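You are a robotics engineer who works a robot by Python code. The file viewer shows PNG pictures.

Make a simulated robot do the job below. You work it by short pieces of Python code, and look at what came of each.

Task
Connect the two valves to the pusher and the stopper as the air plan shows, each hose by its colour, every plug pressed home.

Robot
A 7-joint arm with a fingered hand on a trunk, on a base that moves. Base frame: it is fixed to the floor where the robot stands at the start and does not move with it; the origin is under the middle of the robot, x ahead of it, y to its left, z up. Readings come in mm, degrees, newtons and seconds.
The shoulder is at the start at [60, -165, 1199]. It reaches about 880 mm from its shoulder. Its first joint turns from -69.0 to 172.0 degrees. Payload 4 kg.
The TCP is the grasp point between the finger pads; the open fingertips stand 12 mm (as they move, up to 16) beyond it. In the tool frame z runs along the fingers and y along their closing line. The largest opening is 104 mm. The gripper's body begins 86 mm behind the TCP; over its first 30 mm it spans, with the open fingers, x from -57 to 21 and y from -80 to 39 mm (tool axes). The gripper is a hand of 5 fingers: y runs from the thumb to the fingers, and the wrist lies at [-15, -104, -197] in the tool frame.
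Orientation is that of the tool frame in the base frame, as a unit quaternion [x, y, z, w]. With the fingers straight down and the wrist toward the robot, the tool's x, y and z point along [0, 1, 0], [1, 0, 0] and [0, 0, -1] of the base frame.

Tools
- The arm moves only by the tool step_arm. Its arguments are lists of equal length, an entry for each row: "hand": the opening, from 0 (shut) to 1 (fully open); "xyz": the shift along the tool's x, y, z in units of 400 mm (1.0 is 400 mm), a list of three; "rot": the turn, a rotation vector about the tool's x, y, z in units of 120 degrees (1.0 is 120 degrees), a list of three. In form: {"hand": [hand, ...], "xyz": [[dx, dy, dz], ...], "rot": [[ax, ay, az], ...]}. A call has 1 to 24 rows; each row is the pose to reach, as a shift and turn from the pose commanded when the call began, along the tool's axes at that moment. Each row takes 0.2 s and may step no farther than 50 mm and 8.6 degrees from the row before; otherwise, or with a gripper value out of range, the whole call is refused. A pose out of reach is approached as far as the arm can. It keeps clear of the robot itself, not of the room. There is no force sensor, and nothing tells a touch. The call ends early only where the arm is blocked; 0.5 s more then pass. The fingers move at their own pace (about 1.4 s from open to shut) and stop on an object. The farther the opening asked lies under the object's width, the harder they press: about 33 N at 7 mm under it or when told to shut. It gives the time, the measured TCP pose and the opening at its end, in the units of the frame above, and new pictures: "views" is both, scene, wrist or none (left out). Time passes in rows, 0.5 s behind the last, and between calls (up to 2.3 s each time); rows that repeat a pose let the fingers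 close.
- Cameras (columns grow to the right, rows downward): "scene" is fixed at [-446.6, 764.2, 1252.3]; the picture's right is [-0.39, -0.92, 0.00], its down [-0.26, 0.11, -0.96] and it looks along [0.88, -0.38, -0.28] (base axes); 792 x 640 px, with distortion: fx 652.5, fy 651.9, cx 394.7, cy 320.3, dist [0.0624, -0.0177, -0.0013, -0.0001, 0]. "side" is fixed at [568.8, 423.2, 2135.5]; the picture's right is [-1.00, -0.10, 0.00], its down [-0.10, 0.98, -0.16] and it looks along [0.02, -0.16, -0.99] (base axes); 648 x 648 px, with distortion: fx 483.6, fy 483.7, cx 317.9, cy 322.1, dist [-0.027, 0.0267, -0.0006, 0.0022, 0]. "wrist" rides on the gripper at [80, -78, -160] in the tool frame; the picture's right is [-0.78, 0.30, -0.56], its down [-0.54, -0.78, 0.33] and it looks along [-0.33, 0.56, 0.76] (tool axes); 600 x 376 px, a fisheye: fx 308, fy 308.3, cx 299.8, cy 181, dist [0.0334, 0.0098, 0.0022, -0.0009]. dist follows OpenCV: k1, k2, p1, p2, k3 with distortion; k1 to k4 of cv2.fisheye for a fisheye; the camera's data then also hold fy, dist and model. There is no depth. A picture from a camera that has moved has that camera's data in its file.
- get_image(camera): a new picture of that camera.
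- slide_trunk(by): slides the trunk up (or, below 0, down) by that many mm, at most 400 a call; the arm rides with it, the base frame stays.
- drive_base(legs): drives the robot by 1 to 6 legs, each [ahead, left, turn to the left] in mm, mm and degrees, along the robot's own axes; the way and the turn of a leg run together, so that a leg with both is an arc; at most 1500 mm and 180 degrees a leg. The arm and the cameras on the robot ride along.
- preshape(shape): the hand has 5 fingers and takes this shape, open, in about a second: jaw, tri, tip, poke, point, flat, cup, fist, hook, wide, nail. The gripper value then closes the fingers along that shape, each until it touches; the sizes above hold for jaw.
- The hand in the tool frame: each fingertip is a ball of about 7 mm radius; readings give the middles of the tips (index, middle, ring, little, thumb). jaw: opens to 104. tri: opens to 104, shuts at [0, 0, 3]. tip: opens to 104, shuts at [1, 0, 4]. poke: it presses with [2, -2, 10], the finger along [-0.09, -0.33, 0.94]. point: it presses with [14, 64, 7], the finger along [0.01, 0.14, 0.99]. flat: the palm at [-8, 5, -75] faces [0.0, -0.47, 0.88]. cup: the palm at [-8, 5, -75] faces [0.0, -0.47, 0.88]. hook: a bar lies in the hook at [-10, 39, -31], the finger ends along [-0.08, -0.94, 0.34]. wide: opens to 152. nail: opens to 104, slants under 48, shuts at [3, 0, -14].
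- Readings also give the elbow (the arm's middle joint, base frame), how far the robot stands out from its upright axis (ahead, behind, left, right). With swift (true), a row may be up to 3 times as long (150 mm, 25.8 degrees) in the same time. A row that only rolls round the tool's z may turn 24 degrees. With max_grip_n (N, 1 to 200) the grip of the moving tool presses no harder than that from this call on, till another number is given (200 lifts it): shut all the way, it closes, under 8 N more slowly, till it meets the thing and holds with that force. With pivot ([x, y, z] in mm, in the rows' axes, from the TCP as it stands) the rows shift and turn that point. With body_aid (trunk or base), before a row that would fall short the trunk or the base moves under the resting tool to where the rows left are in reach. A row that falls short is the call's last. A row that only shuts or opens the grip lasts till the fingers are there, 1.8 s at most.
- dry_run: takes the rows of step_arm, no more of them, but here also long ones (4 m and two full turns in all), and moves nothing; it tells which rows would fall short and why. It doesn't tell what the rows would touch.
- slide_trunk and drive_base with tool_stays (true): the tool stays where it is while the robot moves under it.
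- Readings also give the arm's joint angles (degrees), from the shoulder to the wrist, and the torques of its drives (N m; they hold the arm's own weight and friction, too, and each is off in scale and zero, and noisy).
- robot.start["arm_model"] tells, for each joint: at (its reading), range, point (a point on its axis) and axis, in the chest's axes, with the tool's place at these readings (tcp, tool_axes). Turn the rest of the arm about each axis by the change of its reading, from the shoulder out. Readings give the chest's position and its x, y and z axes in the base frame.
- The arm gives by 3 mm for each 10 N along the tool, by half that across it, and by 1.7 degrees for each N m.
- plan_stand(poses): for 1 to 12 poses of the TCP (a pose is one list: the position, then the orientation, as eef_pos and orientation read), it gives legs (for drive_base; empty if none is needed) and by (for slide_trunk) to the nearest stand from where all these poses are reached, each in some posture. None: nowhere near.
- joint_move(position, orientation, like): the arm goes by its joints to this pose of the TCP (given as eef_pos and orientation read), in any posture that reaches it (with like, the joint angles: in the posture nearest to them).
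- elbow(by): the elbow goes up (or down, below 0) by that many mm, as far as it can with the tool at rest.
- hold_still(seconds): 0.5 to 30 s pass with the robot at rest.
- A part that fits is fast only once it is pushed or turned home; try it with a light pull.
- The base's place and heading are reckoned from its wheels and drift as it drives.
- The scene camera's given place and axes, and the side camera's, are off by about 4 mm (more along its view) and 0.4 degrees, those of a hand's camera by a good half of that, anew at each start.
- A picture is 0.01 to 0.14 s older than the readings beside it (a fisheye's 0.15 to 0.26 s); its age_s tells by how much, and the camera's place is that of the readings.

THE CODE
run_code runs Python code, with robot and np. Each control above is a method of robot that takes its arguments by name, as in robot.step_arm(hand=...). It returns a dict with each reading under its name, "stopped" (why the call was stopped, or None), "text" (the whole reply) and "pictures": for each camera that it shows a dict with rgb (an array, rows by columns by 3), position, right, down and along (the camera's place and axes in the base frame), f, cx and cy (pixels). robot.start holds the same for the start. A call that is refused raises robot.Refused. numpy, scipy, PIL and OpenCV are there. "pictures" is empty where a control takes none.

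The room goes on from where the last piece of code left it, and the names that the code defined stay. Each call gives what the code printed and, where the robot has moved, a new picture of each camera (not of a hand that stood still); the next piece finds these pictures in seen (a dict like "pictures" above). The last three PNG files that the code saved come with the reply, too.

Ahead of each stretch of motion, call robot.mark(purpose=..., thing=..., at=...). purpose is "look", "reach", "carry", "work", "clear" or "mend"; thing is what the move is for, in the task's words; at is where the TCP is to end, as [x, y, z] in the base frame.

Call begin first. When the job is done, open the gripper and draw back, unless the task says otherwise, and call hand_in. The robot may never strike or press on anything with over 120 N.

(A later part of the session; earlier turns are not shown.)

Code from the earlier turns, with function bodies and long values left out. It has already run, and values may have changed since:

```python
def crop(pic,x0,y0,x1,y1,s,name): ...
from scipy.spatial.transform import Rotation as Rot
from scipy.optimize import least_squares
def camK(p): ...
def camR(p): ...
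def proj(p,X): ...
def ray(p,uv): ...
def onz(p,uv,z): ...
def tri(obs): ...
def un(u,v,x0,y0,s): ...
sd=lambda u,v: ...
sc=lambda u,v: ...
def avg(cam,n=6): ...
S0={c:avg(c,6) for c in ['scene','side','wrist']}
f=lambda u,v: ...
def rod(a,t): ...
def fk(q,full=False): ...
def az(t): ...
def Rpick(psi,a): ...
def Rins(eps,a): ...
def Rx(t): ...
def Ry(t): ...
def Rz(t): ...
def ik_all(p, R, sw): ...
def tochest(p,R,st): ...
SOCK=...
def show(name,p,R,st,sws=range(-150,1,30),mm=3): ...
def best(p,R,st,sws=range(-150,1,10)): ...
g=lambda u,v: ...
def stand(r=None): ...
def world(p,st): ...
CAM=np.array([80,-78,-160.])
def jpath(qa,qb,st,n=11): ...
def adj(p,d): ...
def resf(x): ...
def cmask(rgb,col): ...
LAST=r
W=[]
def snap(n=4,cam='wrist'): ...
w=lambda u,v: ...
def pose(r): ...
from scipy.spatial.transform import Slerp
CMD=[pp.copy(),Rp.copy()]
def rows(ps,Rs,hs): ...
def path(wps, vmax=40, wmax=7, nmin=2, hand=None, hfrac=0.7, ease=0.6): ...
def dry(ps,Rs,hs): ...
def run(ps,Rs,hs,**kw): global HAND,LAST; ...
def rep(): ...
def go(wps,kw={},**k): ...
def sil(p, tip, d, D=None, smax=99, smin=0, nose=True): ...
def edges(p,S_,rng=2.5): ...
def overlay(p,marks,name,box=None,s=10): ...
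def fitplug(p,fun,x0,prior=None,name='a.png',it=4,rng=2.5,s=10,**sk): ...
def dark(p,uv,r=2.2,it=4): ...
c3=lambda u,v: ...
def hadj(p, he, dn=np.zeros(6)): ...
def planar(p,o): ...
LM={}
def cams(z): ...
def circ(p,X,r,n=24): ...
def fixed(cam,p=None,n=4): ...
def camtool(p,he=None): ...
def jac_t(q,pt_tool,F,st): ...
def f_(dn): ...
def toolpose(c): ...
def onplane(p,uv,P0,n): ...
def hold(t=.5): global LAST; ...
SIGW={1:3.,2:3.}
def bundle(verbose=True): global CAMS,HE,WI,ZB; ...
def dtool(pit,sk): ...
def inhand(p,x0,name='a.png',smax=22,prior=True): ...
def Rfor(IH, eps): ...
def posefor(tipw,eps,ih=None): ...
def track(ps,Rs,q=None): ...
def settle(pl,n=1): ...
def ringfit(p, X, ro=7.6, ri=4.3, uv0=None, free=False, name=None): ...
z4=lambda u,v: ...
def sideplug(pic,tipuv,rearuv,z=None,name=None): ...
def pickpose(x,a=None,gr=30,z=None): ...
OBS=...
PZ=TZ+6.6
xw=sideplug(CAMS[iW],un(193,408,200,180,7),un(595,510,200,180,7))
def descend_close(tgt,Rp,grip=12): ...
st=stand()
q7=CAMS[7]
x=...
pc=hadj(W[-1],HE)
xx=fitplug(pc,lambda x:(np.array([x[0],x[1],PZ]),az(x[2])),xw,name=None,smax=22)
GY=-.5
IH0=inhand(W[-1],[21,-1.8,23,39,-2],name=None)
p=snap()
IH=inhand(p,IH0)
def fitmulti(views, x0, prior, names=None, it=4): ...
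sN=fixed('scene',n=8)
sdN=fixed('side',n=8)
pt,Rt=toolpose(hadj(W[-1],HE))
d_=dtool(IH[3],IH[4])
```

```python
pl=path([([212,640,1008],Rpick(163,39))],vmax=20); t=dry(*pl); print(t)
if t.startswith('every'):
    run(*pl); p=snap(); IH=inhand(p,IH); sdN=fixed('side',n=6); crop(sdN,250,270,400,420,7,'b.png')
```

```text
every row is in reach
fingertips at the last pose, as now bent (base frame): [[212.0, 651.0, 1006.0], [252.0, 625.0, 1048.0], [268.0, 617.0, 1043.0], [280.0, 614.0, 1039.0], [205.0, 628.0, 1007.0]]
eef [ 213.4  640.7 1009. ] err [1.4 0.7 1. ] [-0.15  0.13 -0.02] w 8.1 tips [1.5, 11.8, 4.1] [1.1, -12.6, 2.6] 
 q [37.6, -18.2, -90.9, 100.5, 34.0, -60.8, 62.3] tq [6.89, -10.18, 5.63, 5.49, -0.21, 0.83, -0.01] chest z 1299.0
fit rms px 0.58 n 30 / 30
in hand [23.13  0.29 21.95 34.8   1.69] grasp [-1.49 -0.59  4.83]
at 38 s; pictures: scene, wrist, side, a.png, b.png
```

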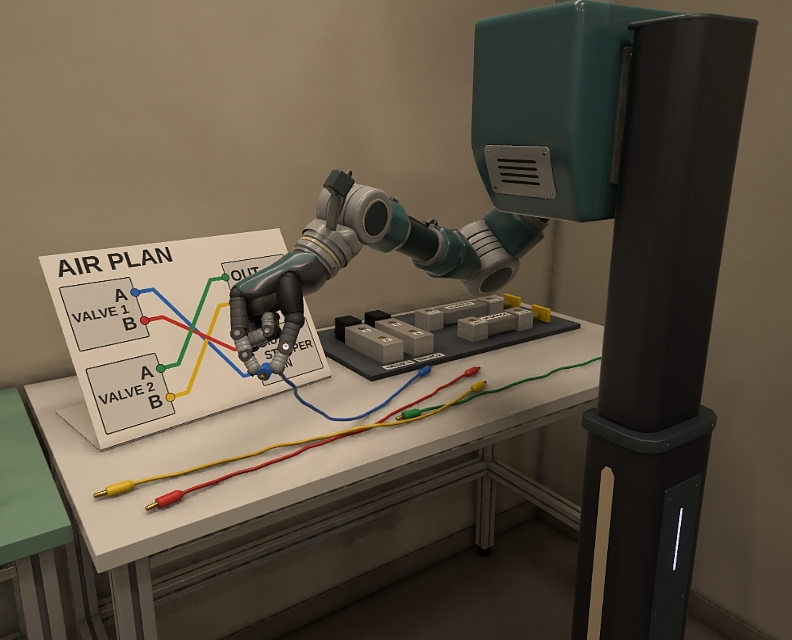

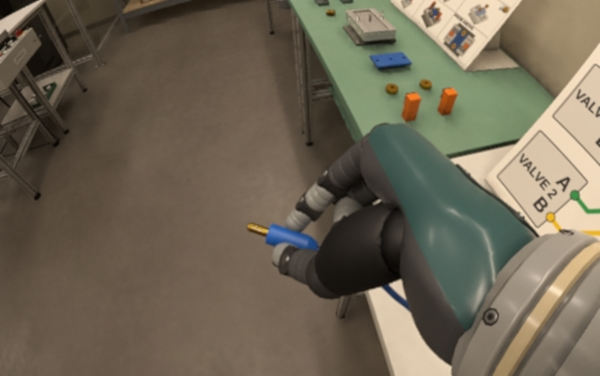

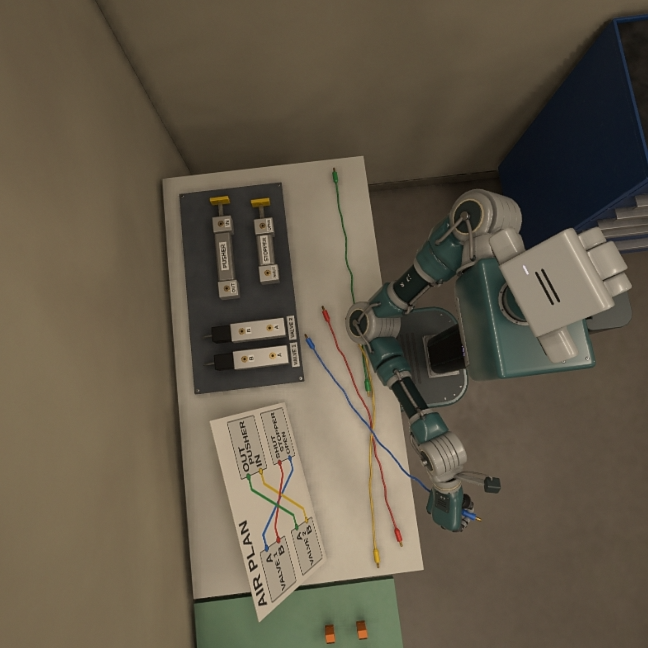

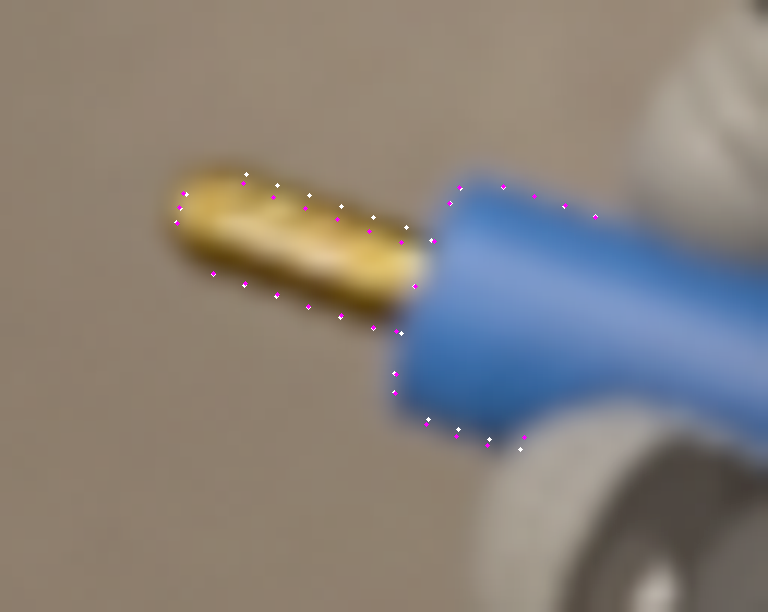

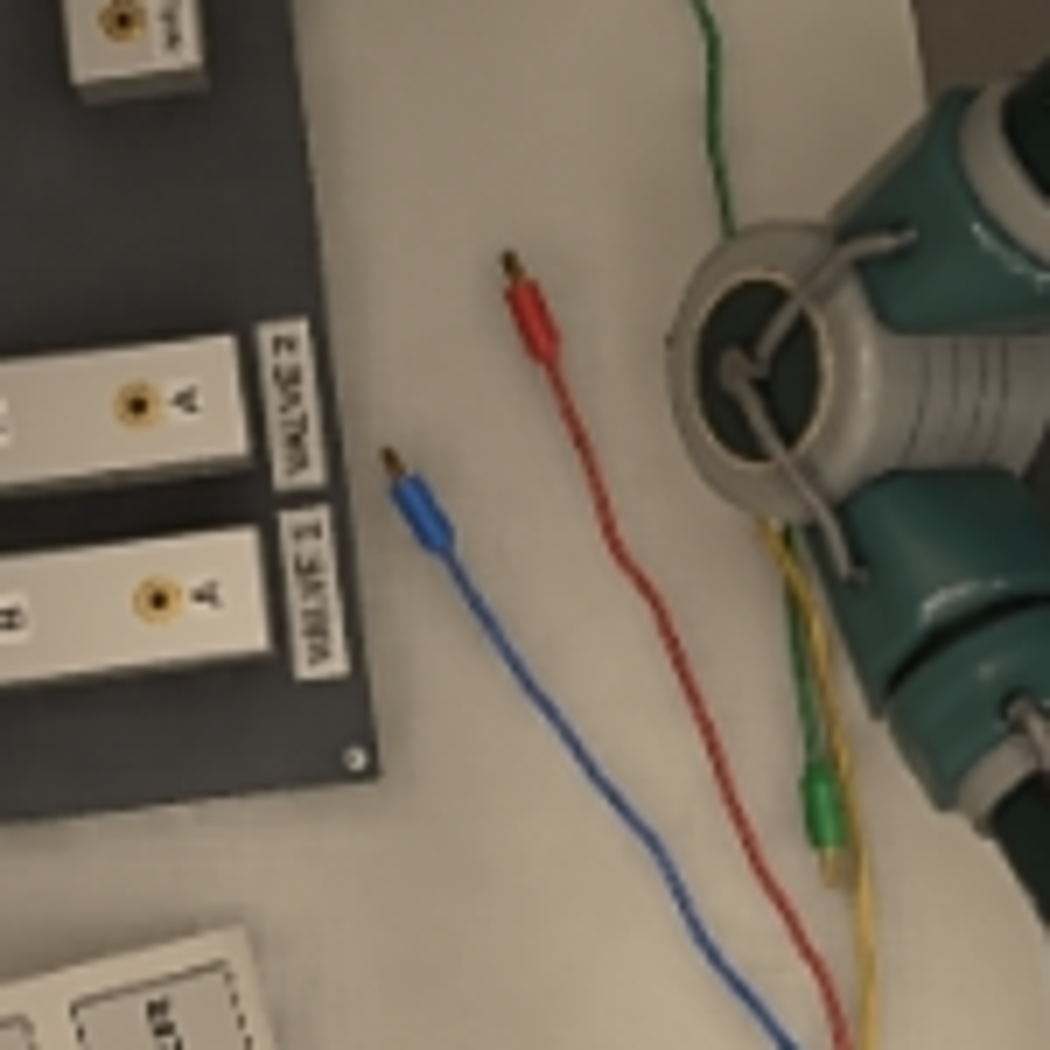

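```python
robot.mark(purpose="carry",thing="blue hose's plug to valve 1 A",at=(LM['V1A']+[0,0,15]).tolist())
EPS=15; IH=np.array([22.9,0.,22.,35.5,1.4])
pg,Rg=posefor(LM['V1A']+[0,0,18],EPS); sl=Slerp([0,1],Rot.from_matrix([CMD[1],Rg]))
pl=settle(path([([430,580,1000],sl(.3).as_matrix()),([620,420,965],sl(.8).as_matrix()),(pg+[-8,10,22],Rg),(pg,Rg)],vmax=30,ease=.8)); t=dry(*pl); print(len(pl[0]),t)
if t.startswith('every row'):
    run(*pl)
    p=snap(); IH=inhand(p,IH); crop(p,190,180,340,290,8,'b.png'); sN=fixed('scene',n=8); crop(sN,345,280,425,360,12,'c.png')
```

```text
26 every row is in reach
fingertips at the last pose, as now bent (base frame): [[689.0, 326.0, 899.0], [649.0, 301.0, 942.0], [654.0, 301.0, 960.0], [656.0, 302.0, 973.0], [695.0, 302.0, 900.0]]
eef [691.3 312.5 901.4] err [ 1.78 -1.83 -0.51] [-0.16 -0.07 -0.17] w 8.9 tips [1.5, 11.8, 4.1] [1.2, -11.6, 2.9] 
 q [53.3, 47.4, -97.3, 113.6, -13.9, -28.6, 9.6] tq [12.4, 2.38, 6.65, 4.55, -0.38, 0.13, 0.02] chest z 1297.9
fit rms px 0.27 n 30 / 30
in hand [24.25 -2.34 20.12 26.51 -4.57] grasp [-2.51  0.04  6.77]
at 45 s; pictures: scene, wrist, side, a.png, b.png, c.png
```

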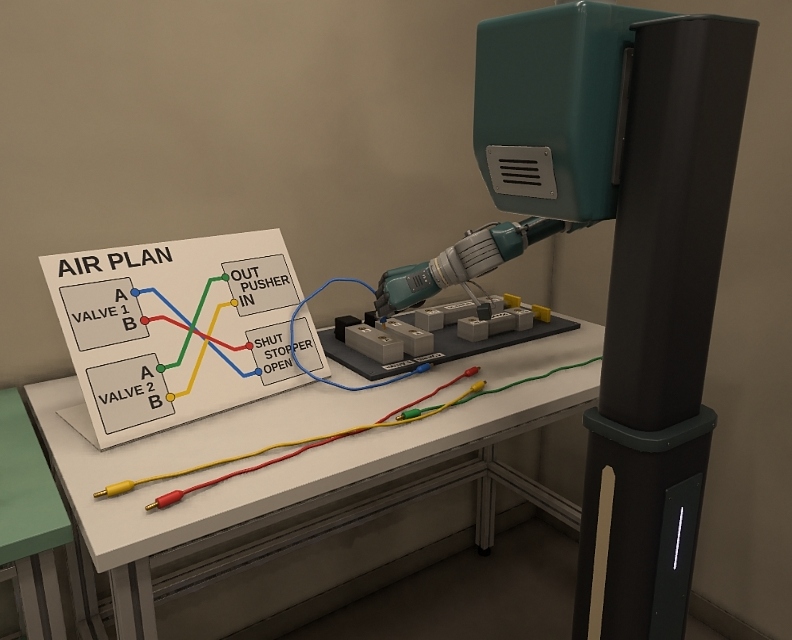

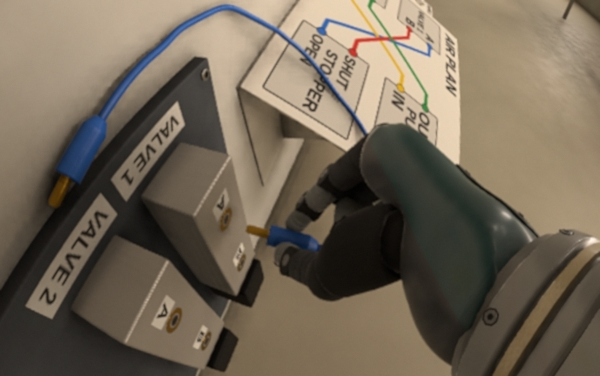

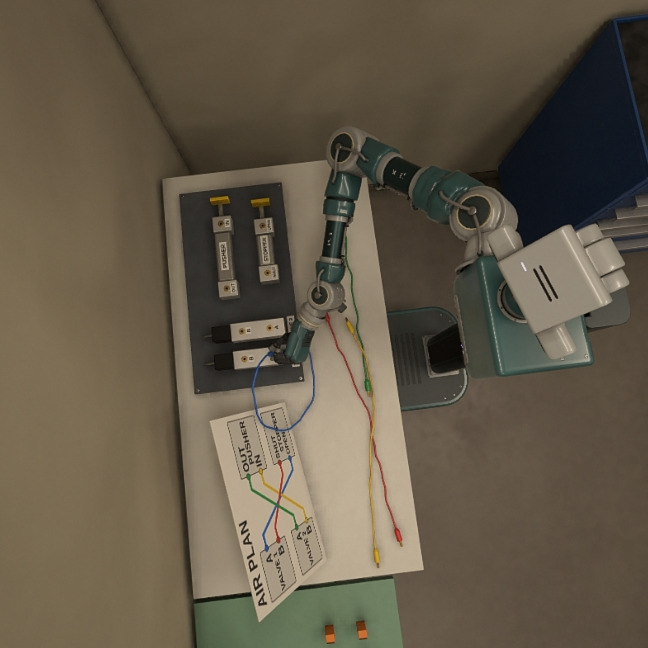

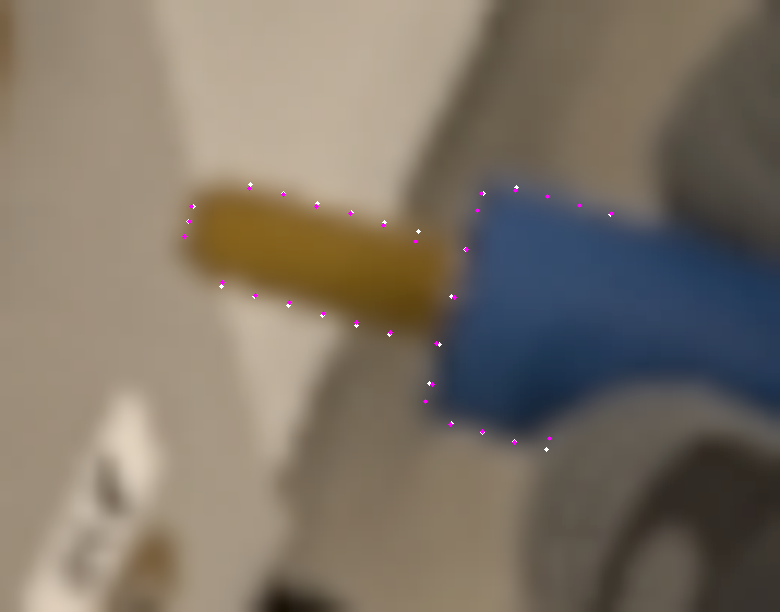

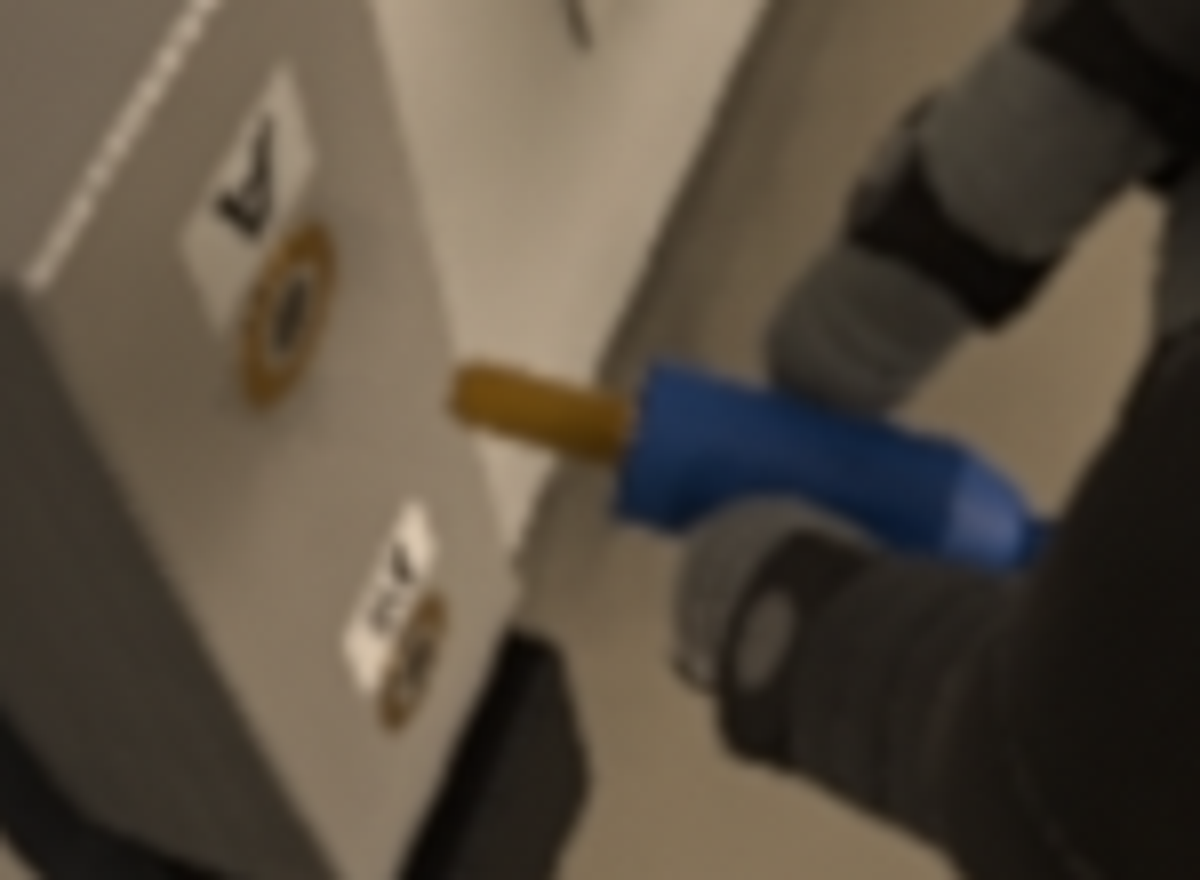

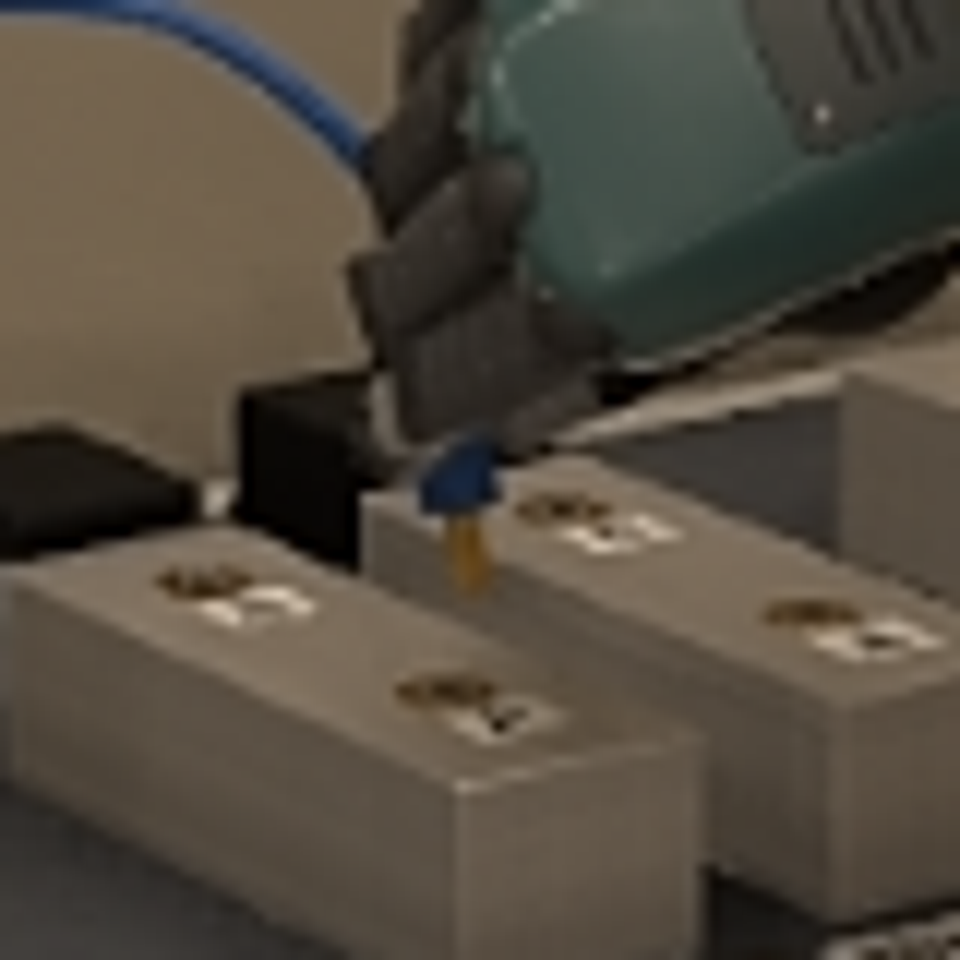

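```python
RO,RI=8.2,4.9
def addrings(iW,keys,sig=.25,show=None):
    p=hadj(W[iW],HE); mk=[]
    for k in keys:
        u0=proj(p,LM[k])[0]; u=ringfit(p,LM[k],ro=RO,ri=RI); u=ringfit(p,LM[k],uv0=u,ro=RO,ri=RI); dk=dark(p,u,2.2)
        print(k,'pred',u0,'ring',u,'dark',dk)
        if np.linalg.norm(dk-u)<.8: u=(u+dk)/2
        OBS.append((iW,k,u,sig))
# better scene observations of the rings
sS=fixed('scene',S0['scene'])
for i,o in enumerate(OBS):
    if o[0]=='scene' and o[1] in SOCK:
        u=ringfit(sS,LM[o[1]],ro=RO,ri=RI); print(o[1],u-o[2],u-proj(sS,LM[o[1]])[0]); OBS[i]=('scene',o[1],(u+o[2])/2,.3)
iW=len(W)-1; addrings(iW,['V1A','V1B','V2A','V2B'])
OBS.append((iW,'bscrewFL',dark(W[iW],(205,74)),.3)); OBS.append((8,'bscrewFL',dark(W[8],(505.5,188)),.3)); SIGW[8]=1.5
bundle()
def joint(iW,sN,x0,names=('a.png','b.png'),smaxs=19,cam=None):
    c=cam or CAMS[iW]; pt,Rt=toolpose(c); x0=np.array(x0,float)
    fw=lambda x:(pt+Rt@x[:3],Rt@dtool(x[3],x[4]))
    fs=lambda x:(pt+Rt@x[:3]+x[5]*sN['right']+x[6]*sN['down'],Rt@dtool(x[3],x[4]))
    x,sd_=fitmulti([(c,fw,dict(smax=22),2.5,.3),(sN,fs,dict(smax=smaxs),1.6,.3)],np.r_[x0[:5],0,0],lambda x:np.r_[(x[1]-30*np.sin(np.radians(x[4]))-GY)/.8,(x[3]-x0[3])/6,x[5]/.3,x[6]/.6],names)
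    tw,dw=fw(x); print('in hand',x,'+-',sd_,'grasp',x[:3]-30*dtool(x[3],x[4]),'\n tip',tw,'lean deg',np.degrees(dw[:2])); return x[:5],tw,dw,pt,Rt
sN=fixed('scene',sN)
IH,tw,dw,pt,Rt=joint(iW,sN,IH); print('tip-socket',tw-LM['V1A'],'tool-cmd',pt-CMD[0])
```

```text
V1A [-0.06 -0.18] [-0.21 -0.25]
V1B [-0.37 -0.13] [-0.1  -0.05]
V2A [ 0.13 -0.13] [-0.41 -0.22]
V2B [-0.3   0.16] [-0.2   0.02]
OUT [-0.75 -0.39] [-0.2   0.05]
IN [-0.64  1.23] [-0.09  0.21]
SHUT [-0.26  0.02] [-0.28 -0.23]
OPEN [-0.93 -0.45] [-0.64 -0.59]
V1A pred [226.36 217.53] ring [225.51 219.06] dark [225.79 219.09]
V1B pred [241.27 261.48] ring [241.33 262.41] dark [241.71 262.17]
V2A pred [174.33 318.33] ring [174.05 319.89] dark [174.19 320.23]
V2B pred [205.61 339.92] ring [205.78 340.57] dark [206.13 340.41]
fixed [-2.67  0.86 -2.33 -0.03  0.13 -0.22  0.91  1.21  2.99  0.05  0.31  0.27 -0.6   0.91 -0.12] 
HE [-0.04  0.51 -0.55 -0.01  0.17  0.2 ] [0.77 0.63 0.72 0.09 0.1  0.08]
noise [0, 1, 2, 4, 5, 6, 7, 8, 11] [[ 0.37  0.09 -0.51  0.02  0.    0.02]
 [-0.59 -2.28  0.28 -0.26  0.18  0.15]
 [-2.97  1.32  3.13  0.03  0.08 -0.03]
 [ 0.08  0.5  -0.42  0.04 -0.    0.01]
 [-0.1  -0.4   0.26 -0.03 -0.02 -0.03]
 [ 0.18  0.12 -0.42  0.03  0.07 -0.03]
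 [ 0.41 -0.79  2.19 -0.06 -0.2   0.  ]
 [-1.93  0.63 -1.99  0.04  0.1   0.01]
 [ 0.02  0.19 -0.02  0.02  0.04 -0.06]]
IN [878.97 -38.89 852.97] [1.03 0.7  0.76]
OPEN [762.05 -43.5  852.85] [0.81 0.66 0.75]
OUT [839.31 142.91 852.83] [0.89 0.71 0.77]
SHUT [733.12  89.79 852.82] [0.71 0.66 0.75]
V1A [695.11 314.08 852.68] [0.7  0.66 0.75]
V1B [768.05 329.76 852.84] [0.83 0.68 0.75]
V2A [710.93 240.46 852.83] [0.75 0.63 0.76]
V2B [784.16 256.45 852.86] [0.85 0.65 0.76]
btip [589.17 -90.21 809.  ] [0.7  0.76 1.1 ]
tFR [ 496.74 -304.42  802.14] [0.88 1.37 0.97]
in hand [24.11 -2.71 19.71 26.44 -4.52  0.07 -0.22] +- [0.22 0.23 0.42 1.23 0.71 0.31 0.23] grasp [-2.67 -0.34  6.4 ] 
 tip [692.05 309.94 870.37] lean deg [-7.15 -8.  ]
tip-socket [-3.05 -4.14 17.7 ] tool-cmd [-0.35 -1.58 -0.54]
at 45 s; pictures: a.png, b.png
```

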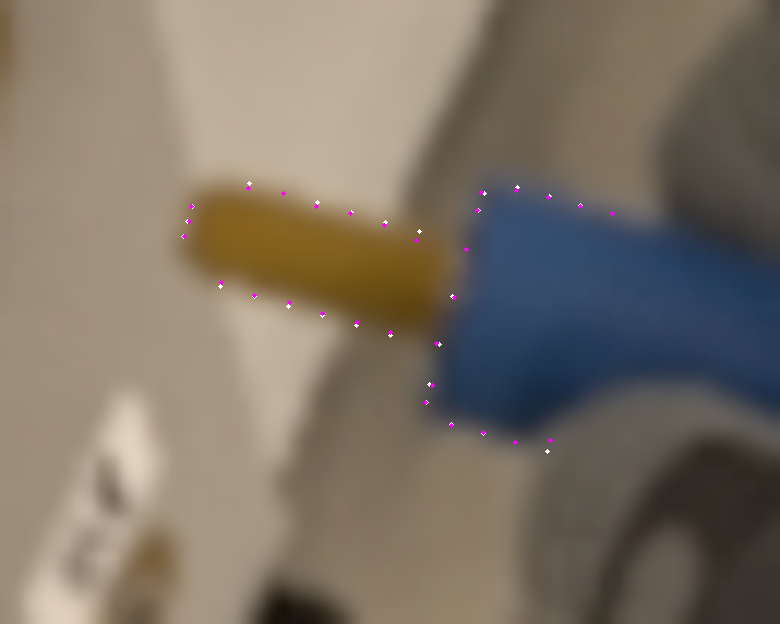

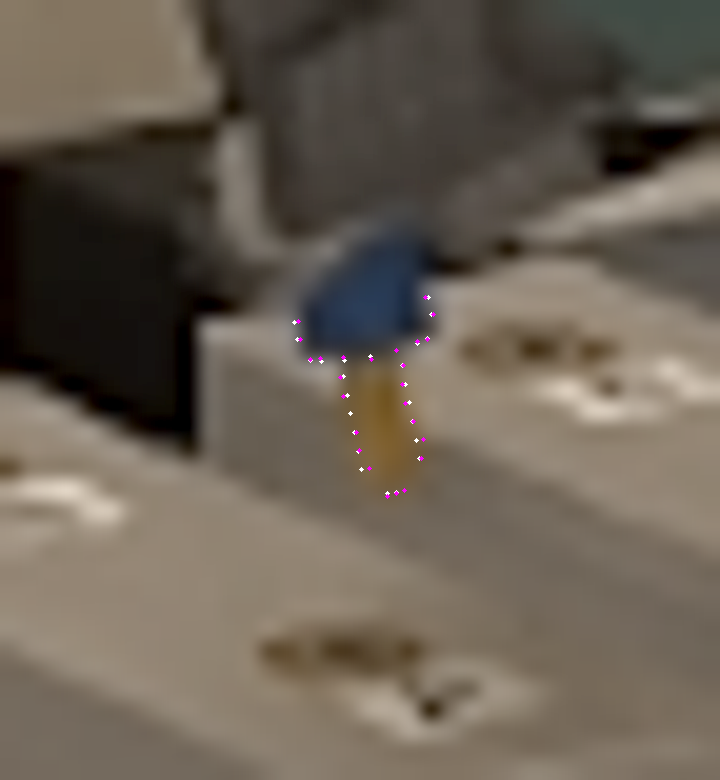

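```python
ih=IH.copy(); ih[3]+=2
off=(pt-CMD[0])*.6
pg,Rg=posefor(LM['V1A']+[0,0,3.5],EPS,ih); pg=pg-off
pl=settle(path([(pg,Rg)],vmax=5,wmax=3,ease=1),1); print(len(pl[0]),dry(*pl)[:40],(pg+Rg@CAM))
run(*pl)
def pnp(iW,keys,extra=[]):
    p=hadj(W[iW],HE); ob=[]
    for k in keys:
        u=ringfit(p,LM[k],ro=RO,ri=RI); u=ringfit(p,LM[k],uv0=u,ro=RO,ri=RI); ob.append((LM[k],u,.3))
    ob+=extra
    f=lambda dn:np.r_[np.concatenate([(proj(hadj(W[iW],HE,dn),X)[0]-u)/s for X,u,s in ob]),dn/np.array([.7,.7,.7,.12,.12,.12])]
    so=least_squares(f,np.zeros(6),loss='soft_l1'); print('pnp',so.x,'res',so.fun[:-6]*.3); return hadj(W[iW],HE,so.x)
p=snap(); iW=len(W)-1; sN=fixed('scene',n=8)
crop(p,150,170,340,360,5,'c.png')
c=pnp(iW,['V1A','V2A'])
IH,tw,dw,pt,Rt=joint(iW,sN,IH,cam=c); print('tip-socket',tw-LM['V1A'],'tool-cmd',pt-CMD[0])
```

```text
5 every row is in reach
fingertips at the  [537.14 191.97 886.88]
eef [690.3 313.  887.3] err [ 0.71 -0.79  0.1 ] [-0.01  0.17  0.15] w 8.9 tips [1.5, 11.8, 4.1] [0.8, -13.5, 2.9] 
 q [36.2, 47.2, -83.1, 108.5, -39.6, -20.8, 22.3] tq [10.22, 3.88, 6.64, 5.23, -0.43, 0.06, 0.07] chest z 1298.2
pnp [-2.09  0.34 -0.61  0.05  0.02 -0.  ] res [ 0.12 -0.13 -0.15  0.04]
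in hand [24.09 -1.69 20.37 27.62 -2.66  0.1   0.25] +- [0.28 0.28 0.44 1.43 0.83 0.34 0.3 ] grasp [-2.47 -0.3   6.48] 
 tip [694.13 315.96 855.92] lean deg [-1.44  1.6 ]
tip-socket [-0.98  1.88  3.24] tool-cmd [-1.4  -0.23 -0.35]
at 46 s; pictures: scene, wrist, side, c.png, a.png, b.png
```

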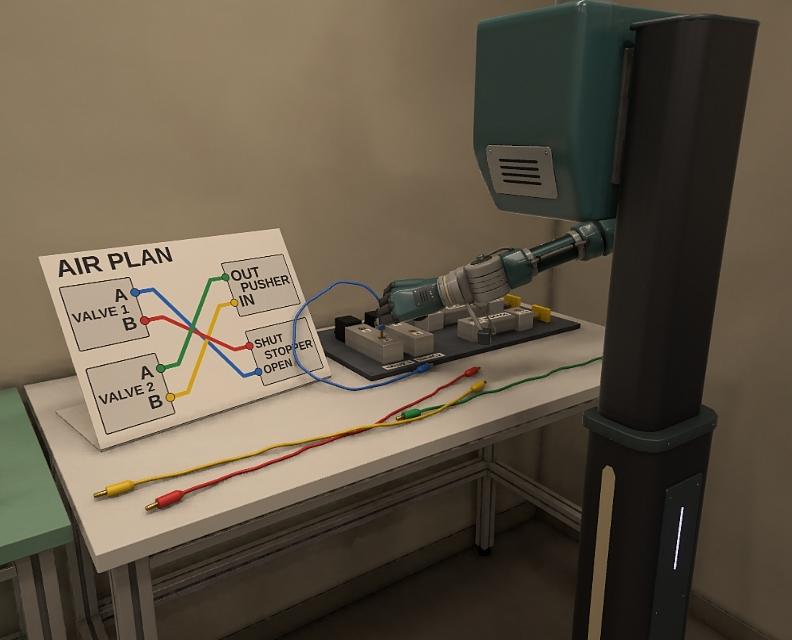

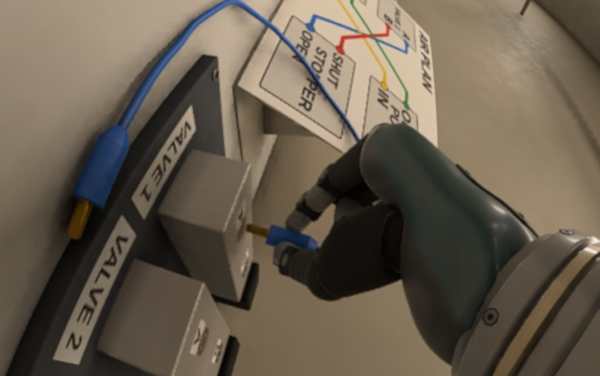

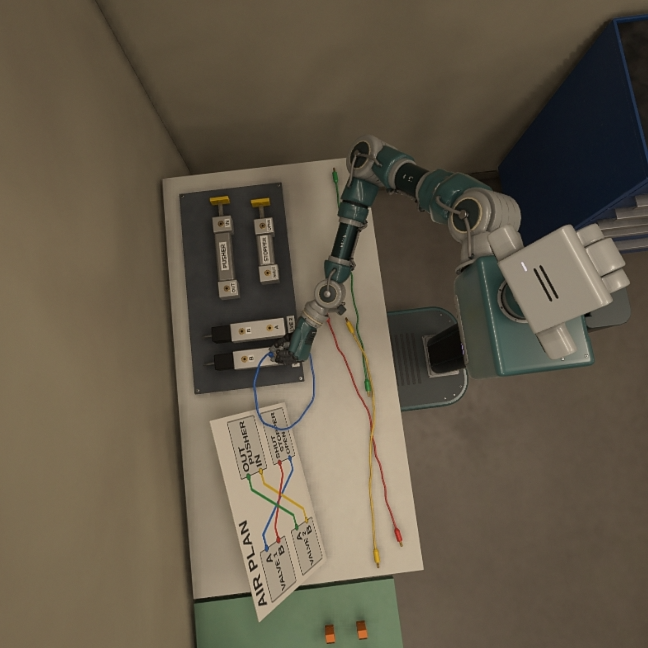

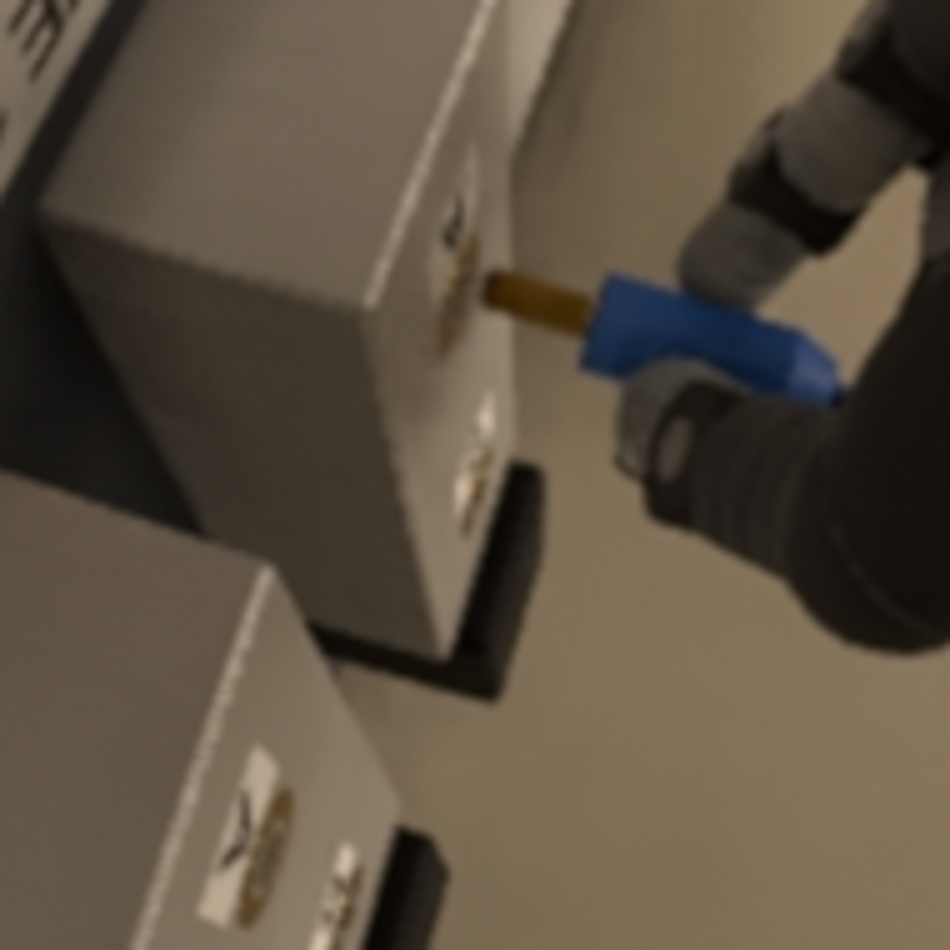

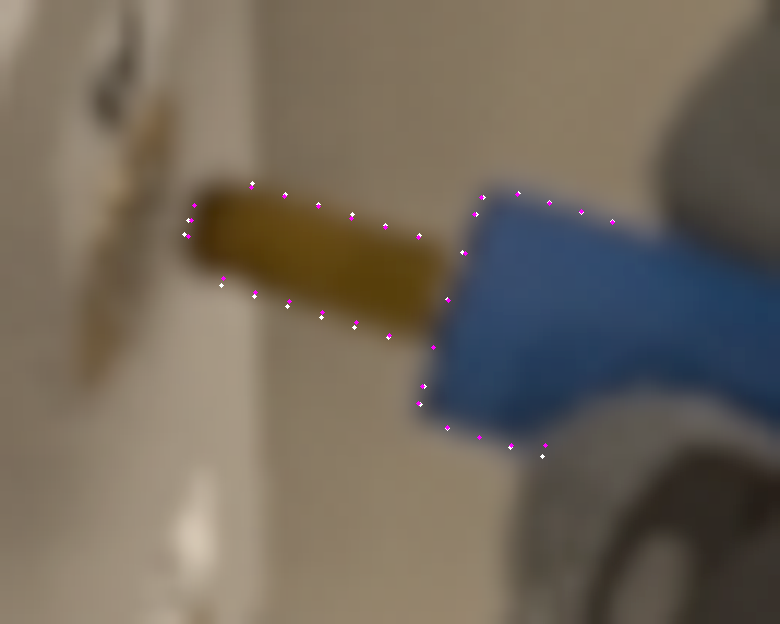

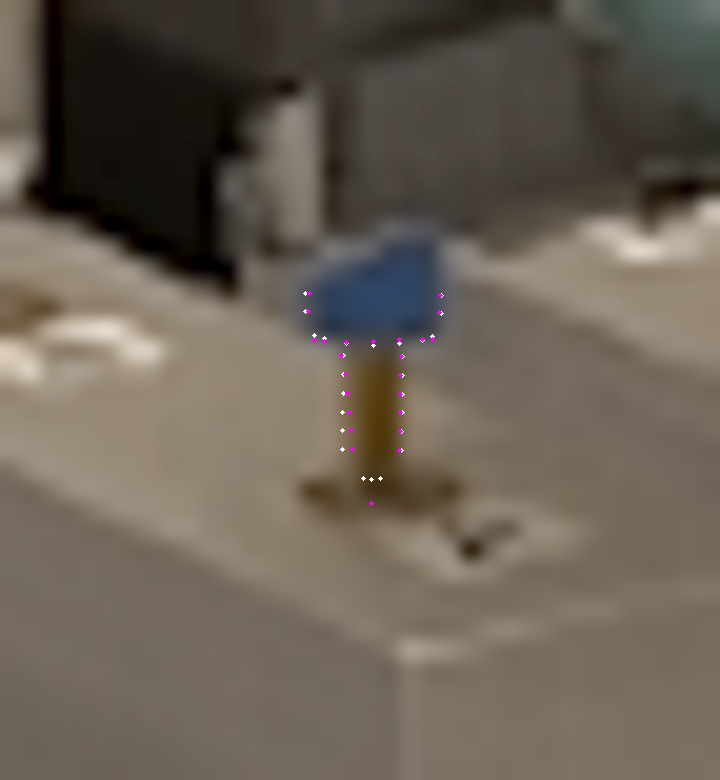

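```python
p1=CMD[0]+[1.1,-1.6,-1.5]; R1=CMD[1].copy()
run(np.array([p1]*3),np.array([R1]*3),[0,0,0])
p=snap(); iW=len(W)-1; sN=fixed('scene',n=8)
c=pnp(iW,['V1A','V2A'])
IH,tw,dw,pt,Rt=joint(iW,sN,IH,cam=c); print('tip-socket',tw-LM['V1A'],'tool-cmd',pt-CMD[0])
```

```text
eef [690.6 313.8 885.6] err [-0.09  1.61 -0.1 ] [-0.01  0.17  0.15] w 8.9 tips [1.5, 11.8, 4.1] [0.8, -13.5, 2.9] 
 q [35.8, 47.2, -82.8, 108.2, -40.0, -20.5, 22.6] tq [10.18, 4.48, 6.54, 5.02, -0.4, 0.08, 0.08] chest z 1298.2
pnp [-1.44  1.07 -1.21  0.06  0.02 -0.01] res [ 0.1  -0.08 -0.13 -0.03]
in hand [24.98 -2.22 19.03 24.58 -3.54  0.08 -0.01] +- [0.3  0.25 0.43 1.65 0.82 0.33 0.26] grasp [-2.25 -0.37  6.58] 
 tip [694.   314.31 853.77] lean deg [-4.22 -0.01]
tip-socket [-1.1   0.23  1.1 ] tool-cmd [-1.16  0.59 -0.8 ]
at 47 s; pictures: scene, wrist, side, a.png, b.png
```

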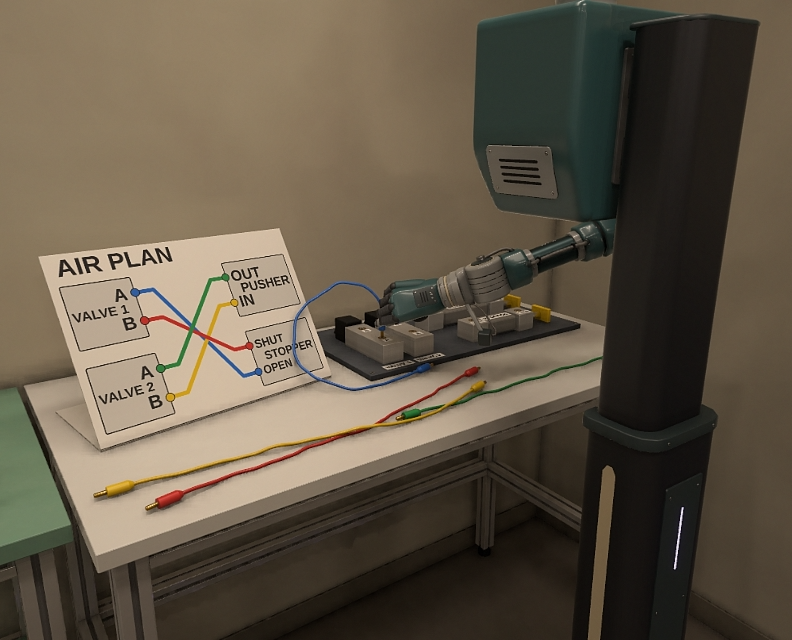

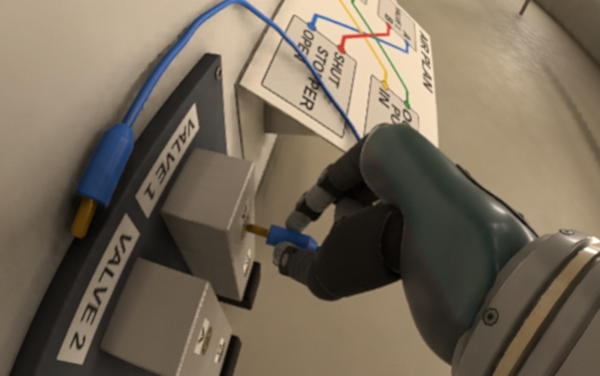

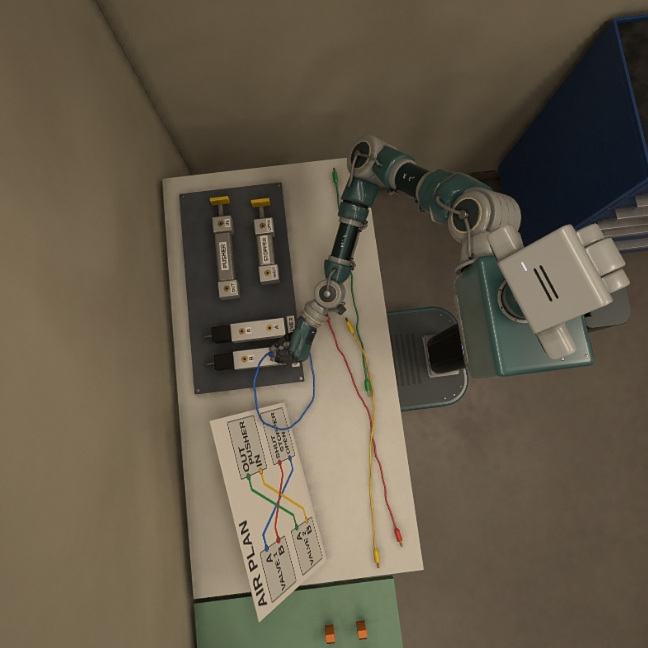

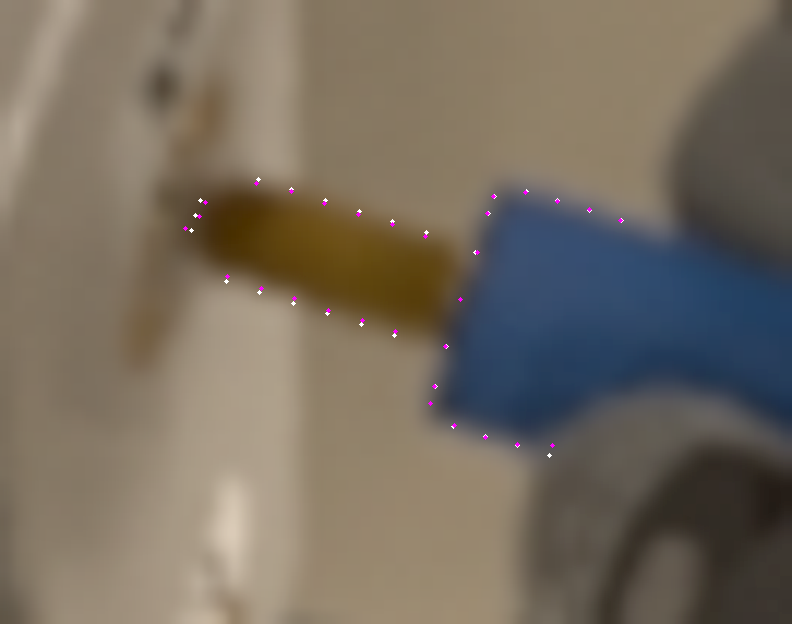

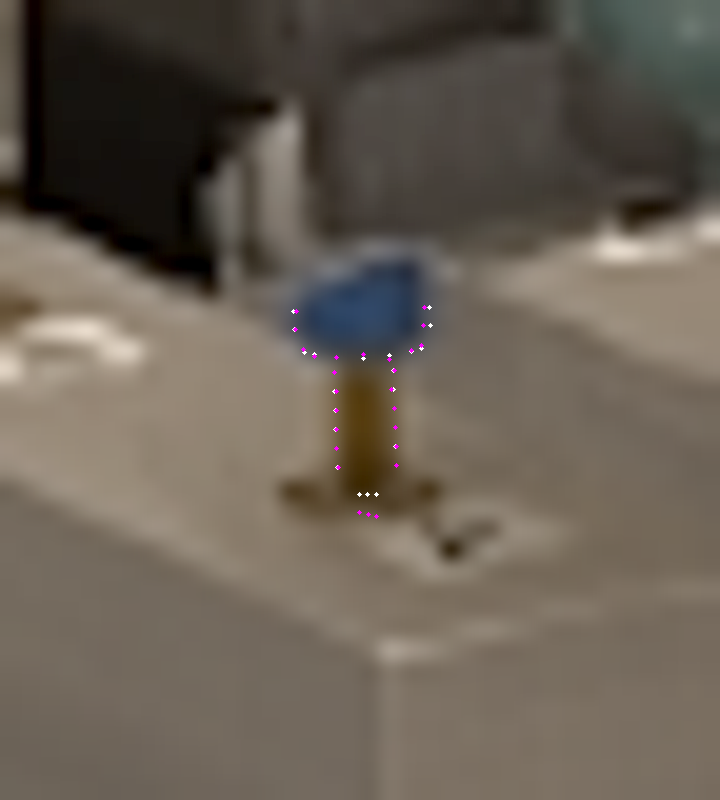

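```python
robot.mark(purpose="work",thing="blue hose's plug into valve 1 A",at=(CMD[0]+[0,0,-17]).tolist())
p0=CMD[0].copy(); R1=CMD[1].copy(); TQ0=np.array(LAST['joint torques'])
ps=np.array([p0+d for d in ([.9,-.2,-.5],[.9,-.2,-2.5],[.7,-.2,-5],[.3,-.2,-8],[0,-.2,-10],[0,-.2,-10])])
run(ps,np.array([R1]*len(ps)),[0]*len(ps))
def force(TQ0):
    J=np.array([jac_t(LAST['joint angles'],[1,0,3.5],F,stand()) for F in np.eye(3)]).T
    w_=np.array([1,1,1.3,1.5,5,5,5.]); d=np.array(LAST['joint torques'])-TQ0
    return np.linalg.lstsq(-J*w_[:,None],d*w_,rcond=None)[0]
print('force on hand',force(TQ0))
p=snap(); crop(p,215,190,335,280,9,'a.png'); sN=fixed('scene',n=6); crop(sN,360,305,405,350,18,'b.png')
```

```text
eef [689.7 312.3 876.6] err [-0.99  0.31  0.9 ] [0.08 0.23 0.19] w 7.3 tips [1.8, 4.9, 2.4] [2.4, -7.4, 1.3] 
 q [33.6, 46.5, -81.1, 106.6, -42.5, -19.1, 23.7] tq [11.47, 4.88, 6.57, 3.91, -0.24, -0.54, -0.06] chest z 1298.4
force on hand [-3.18 -0.17  1.72]
at 48 s; pictures: scene, wrist, side, a.png, b.png
```

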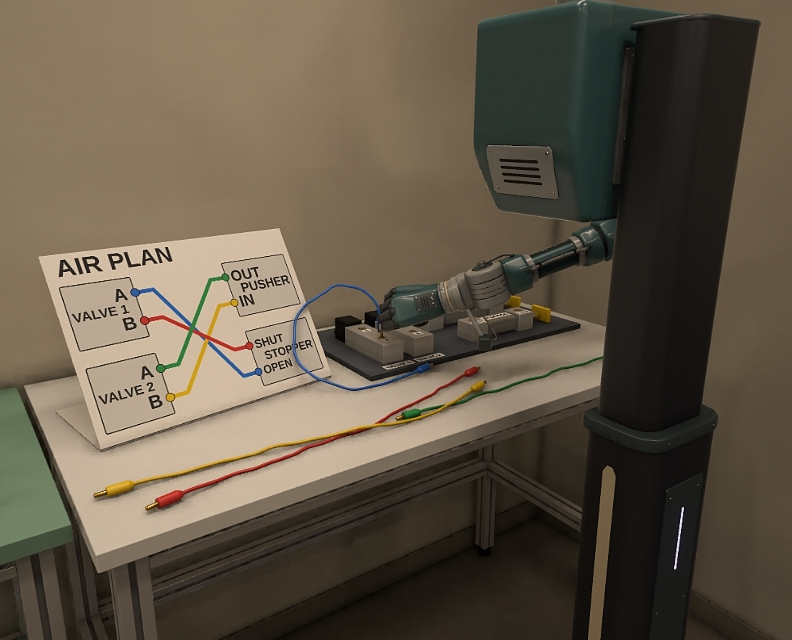

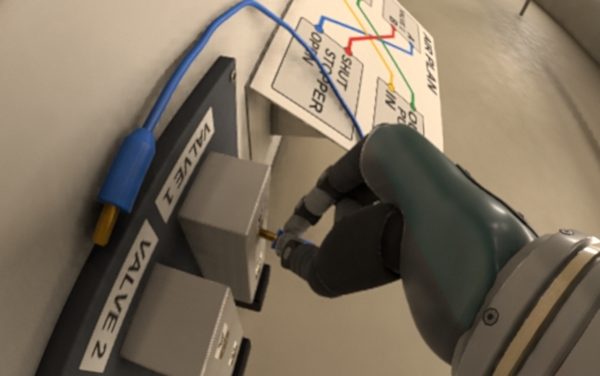

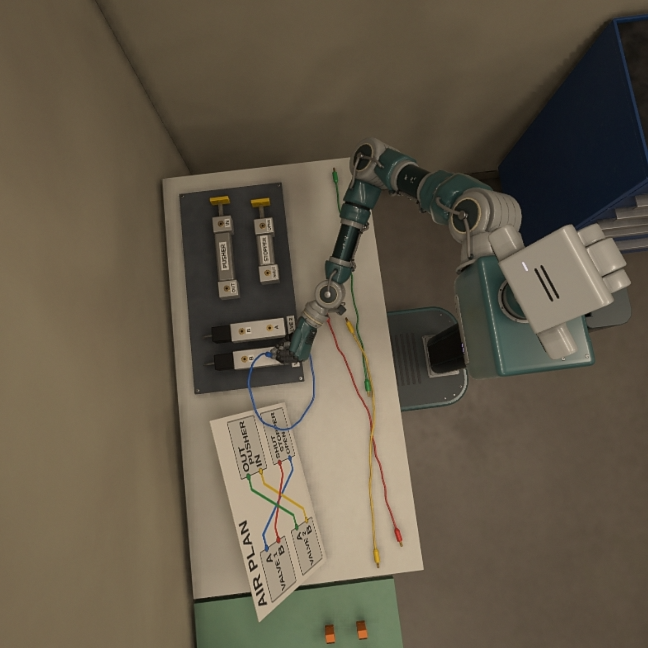

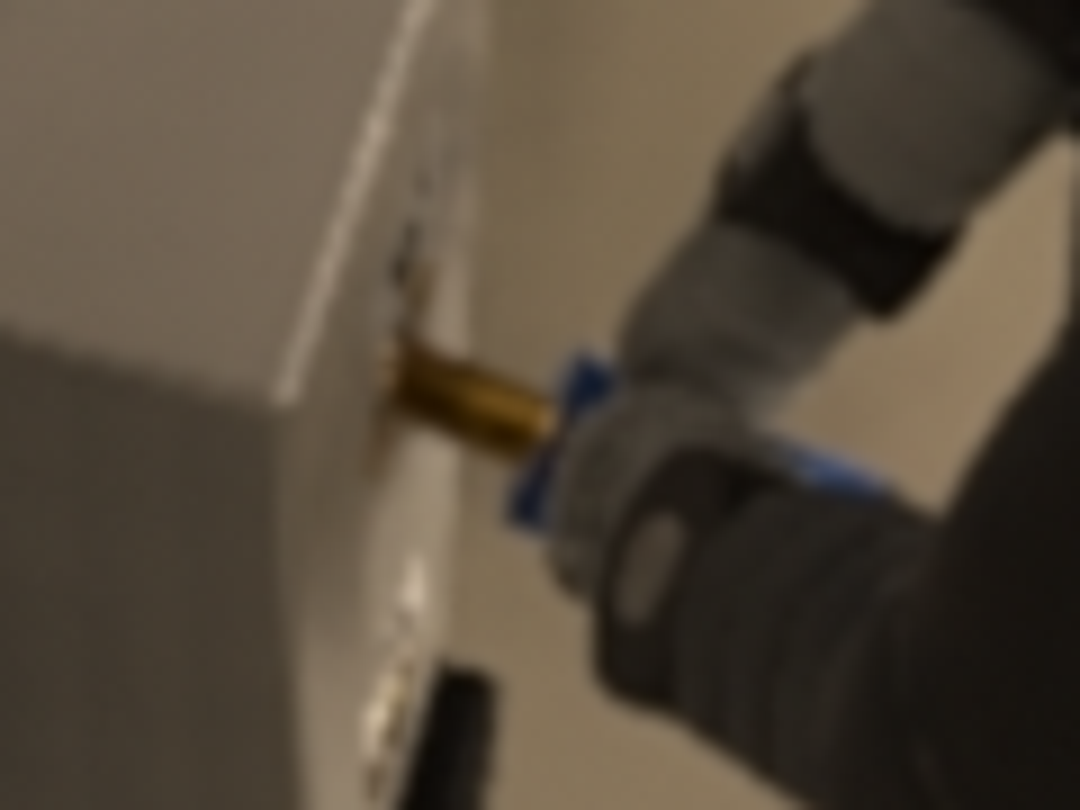

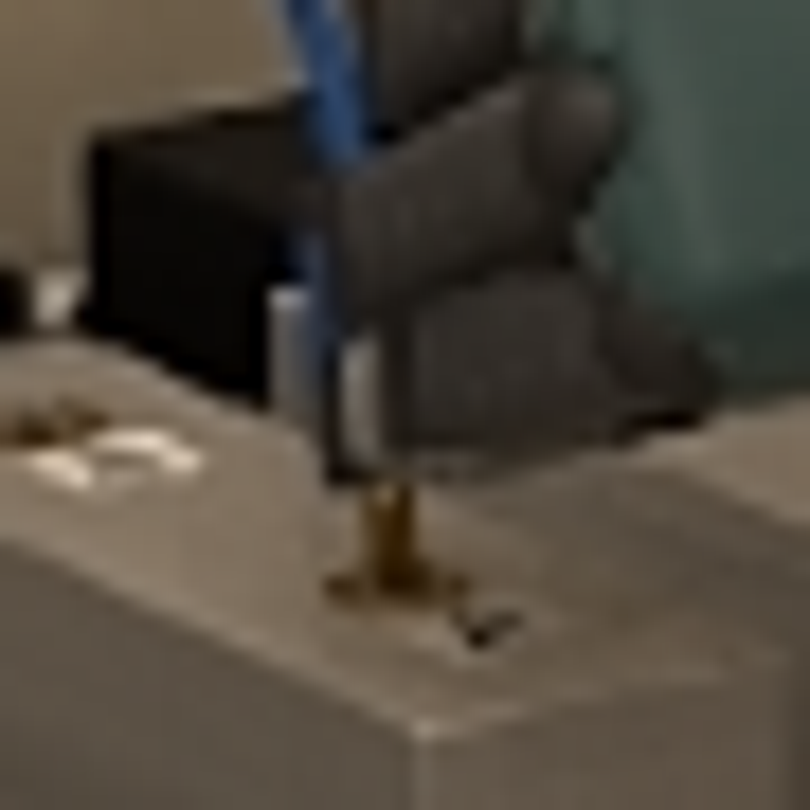

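```python
iW=len(W)-1; c=hadj(W[iW],HE,np.array([-1.4,.8,-1,0,0,0])); sdN=fixed('side',n=6); crop(sdN,250,335,300,380,18,'c.png')
S_=LM['V1A']
def dl(lx,ly): d=np.array([np.tan(np.radians(lx)),np.tan(np.radians(ly)),-1]); return d/np.linalg.norm(d)
f=lambda x:(S_+[x[3],x[4],0]+dl(x[0],x[1])*x[2],dl(x[0],x[1]))
x=fitplug(c,f,[-12,3,3.5,0,0],prior=lambda x:np.r_[x[3]/.6,x[4]/.6,(x[0]+10)/10,x[1]/10],smax=16,smin=5); print(x)
for pic,nm in ((sN,'b.png'),):
    overlay(pic,[(proj(pic,np.array([s_[0] for s_ in sil(pic,*f(x))])),(255,255,255))],nm,s=18)
```

```text
fit rms px 0.27 n 12 / 12
[-12.37   3.85   3.81  -0.15   1.27]
at 48 s; pictures: c.png, a.png, b.png
```

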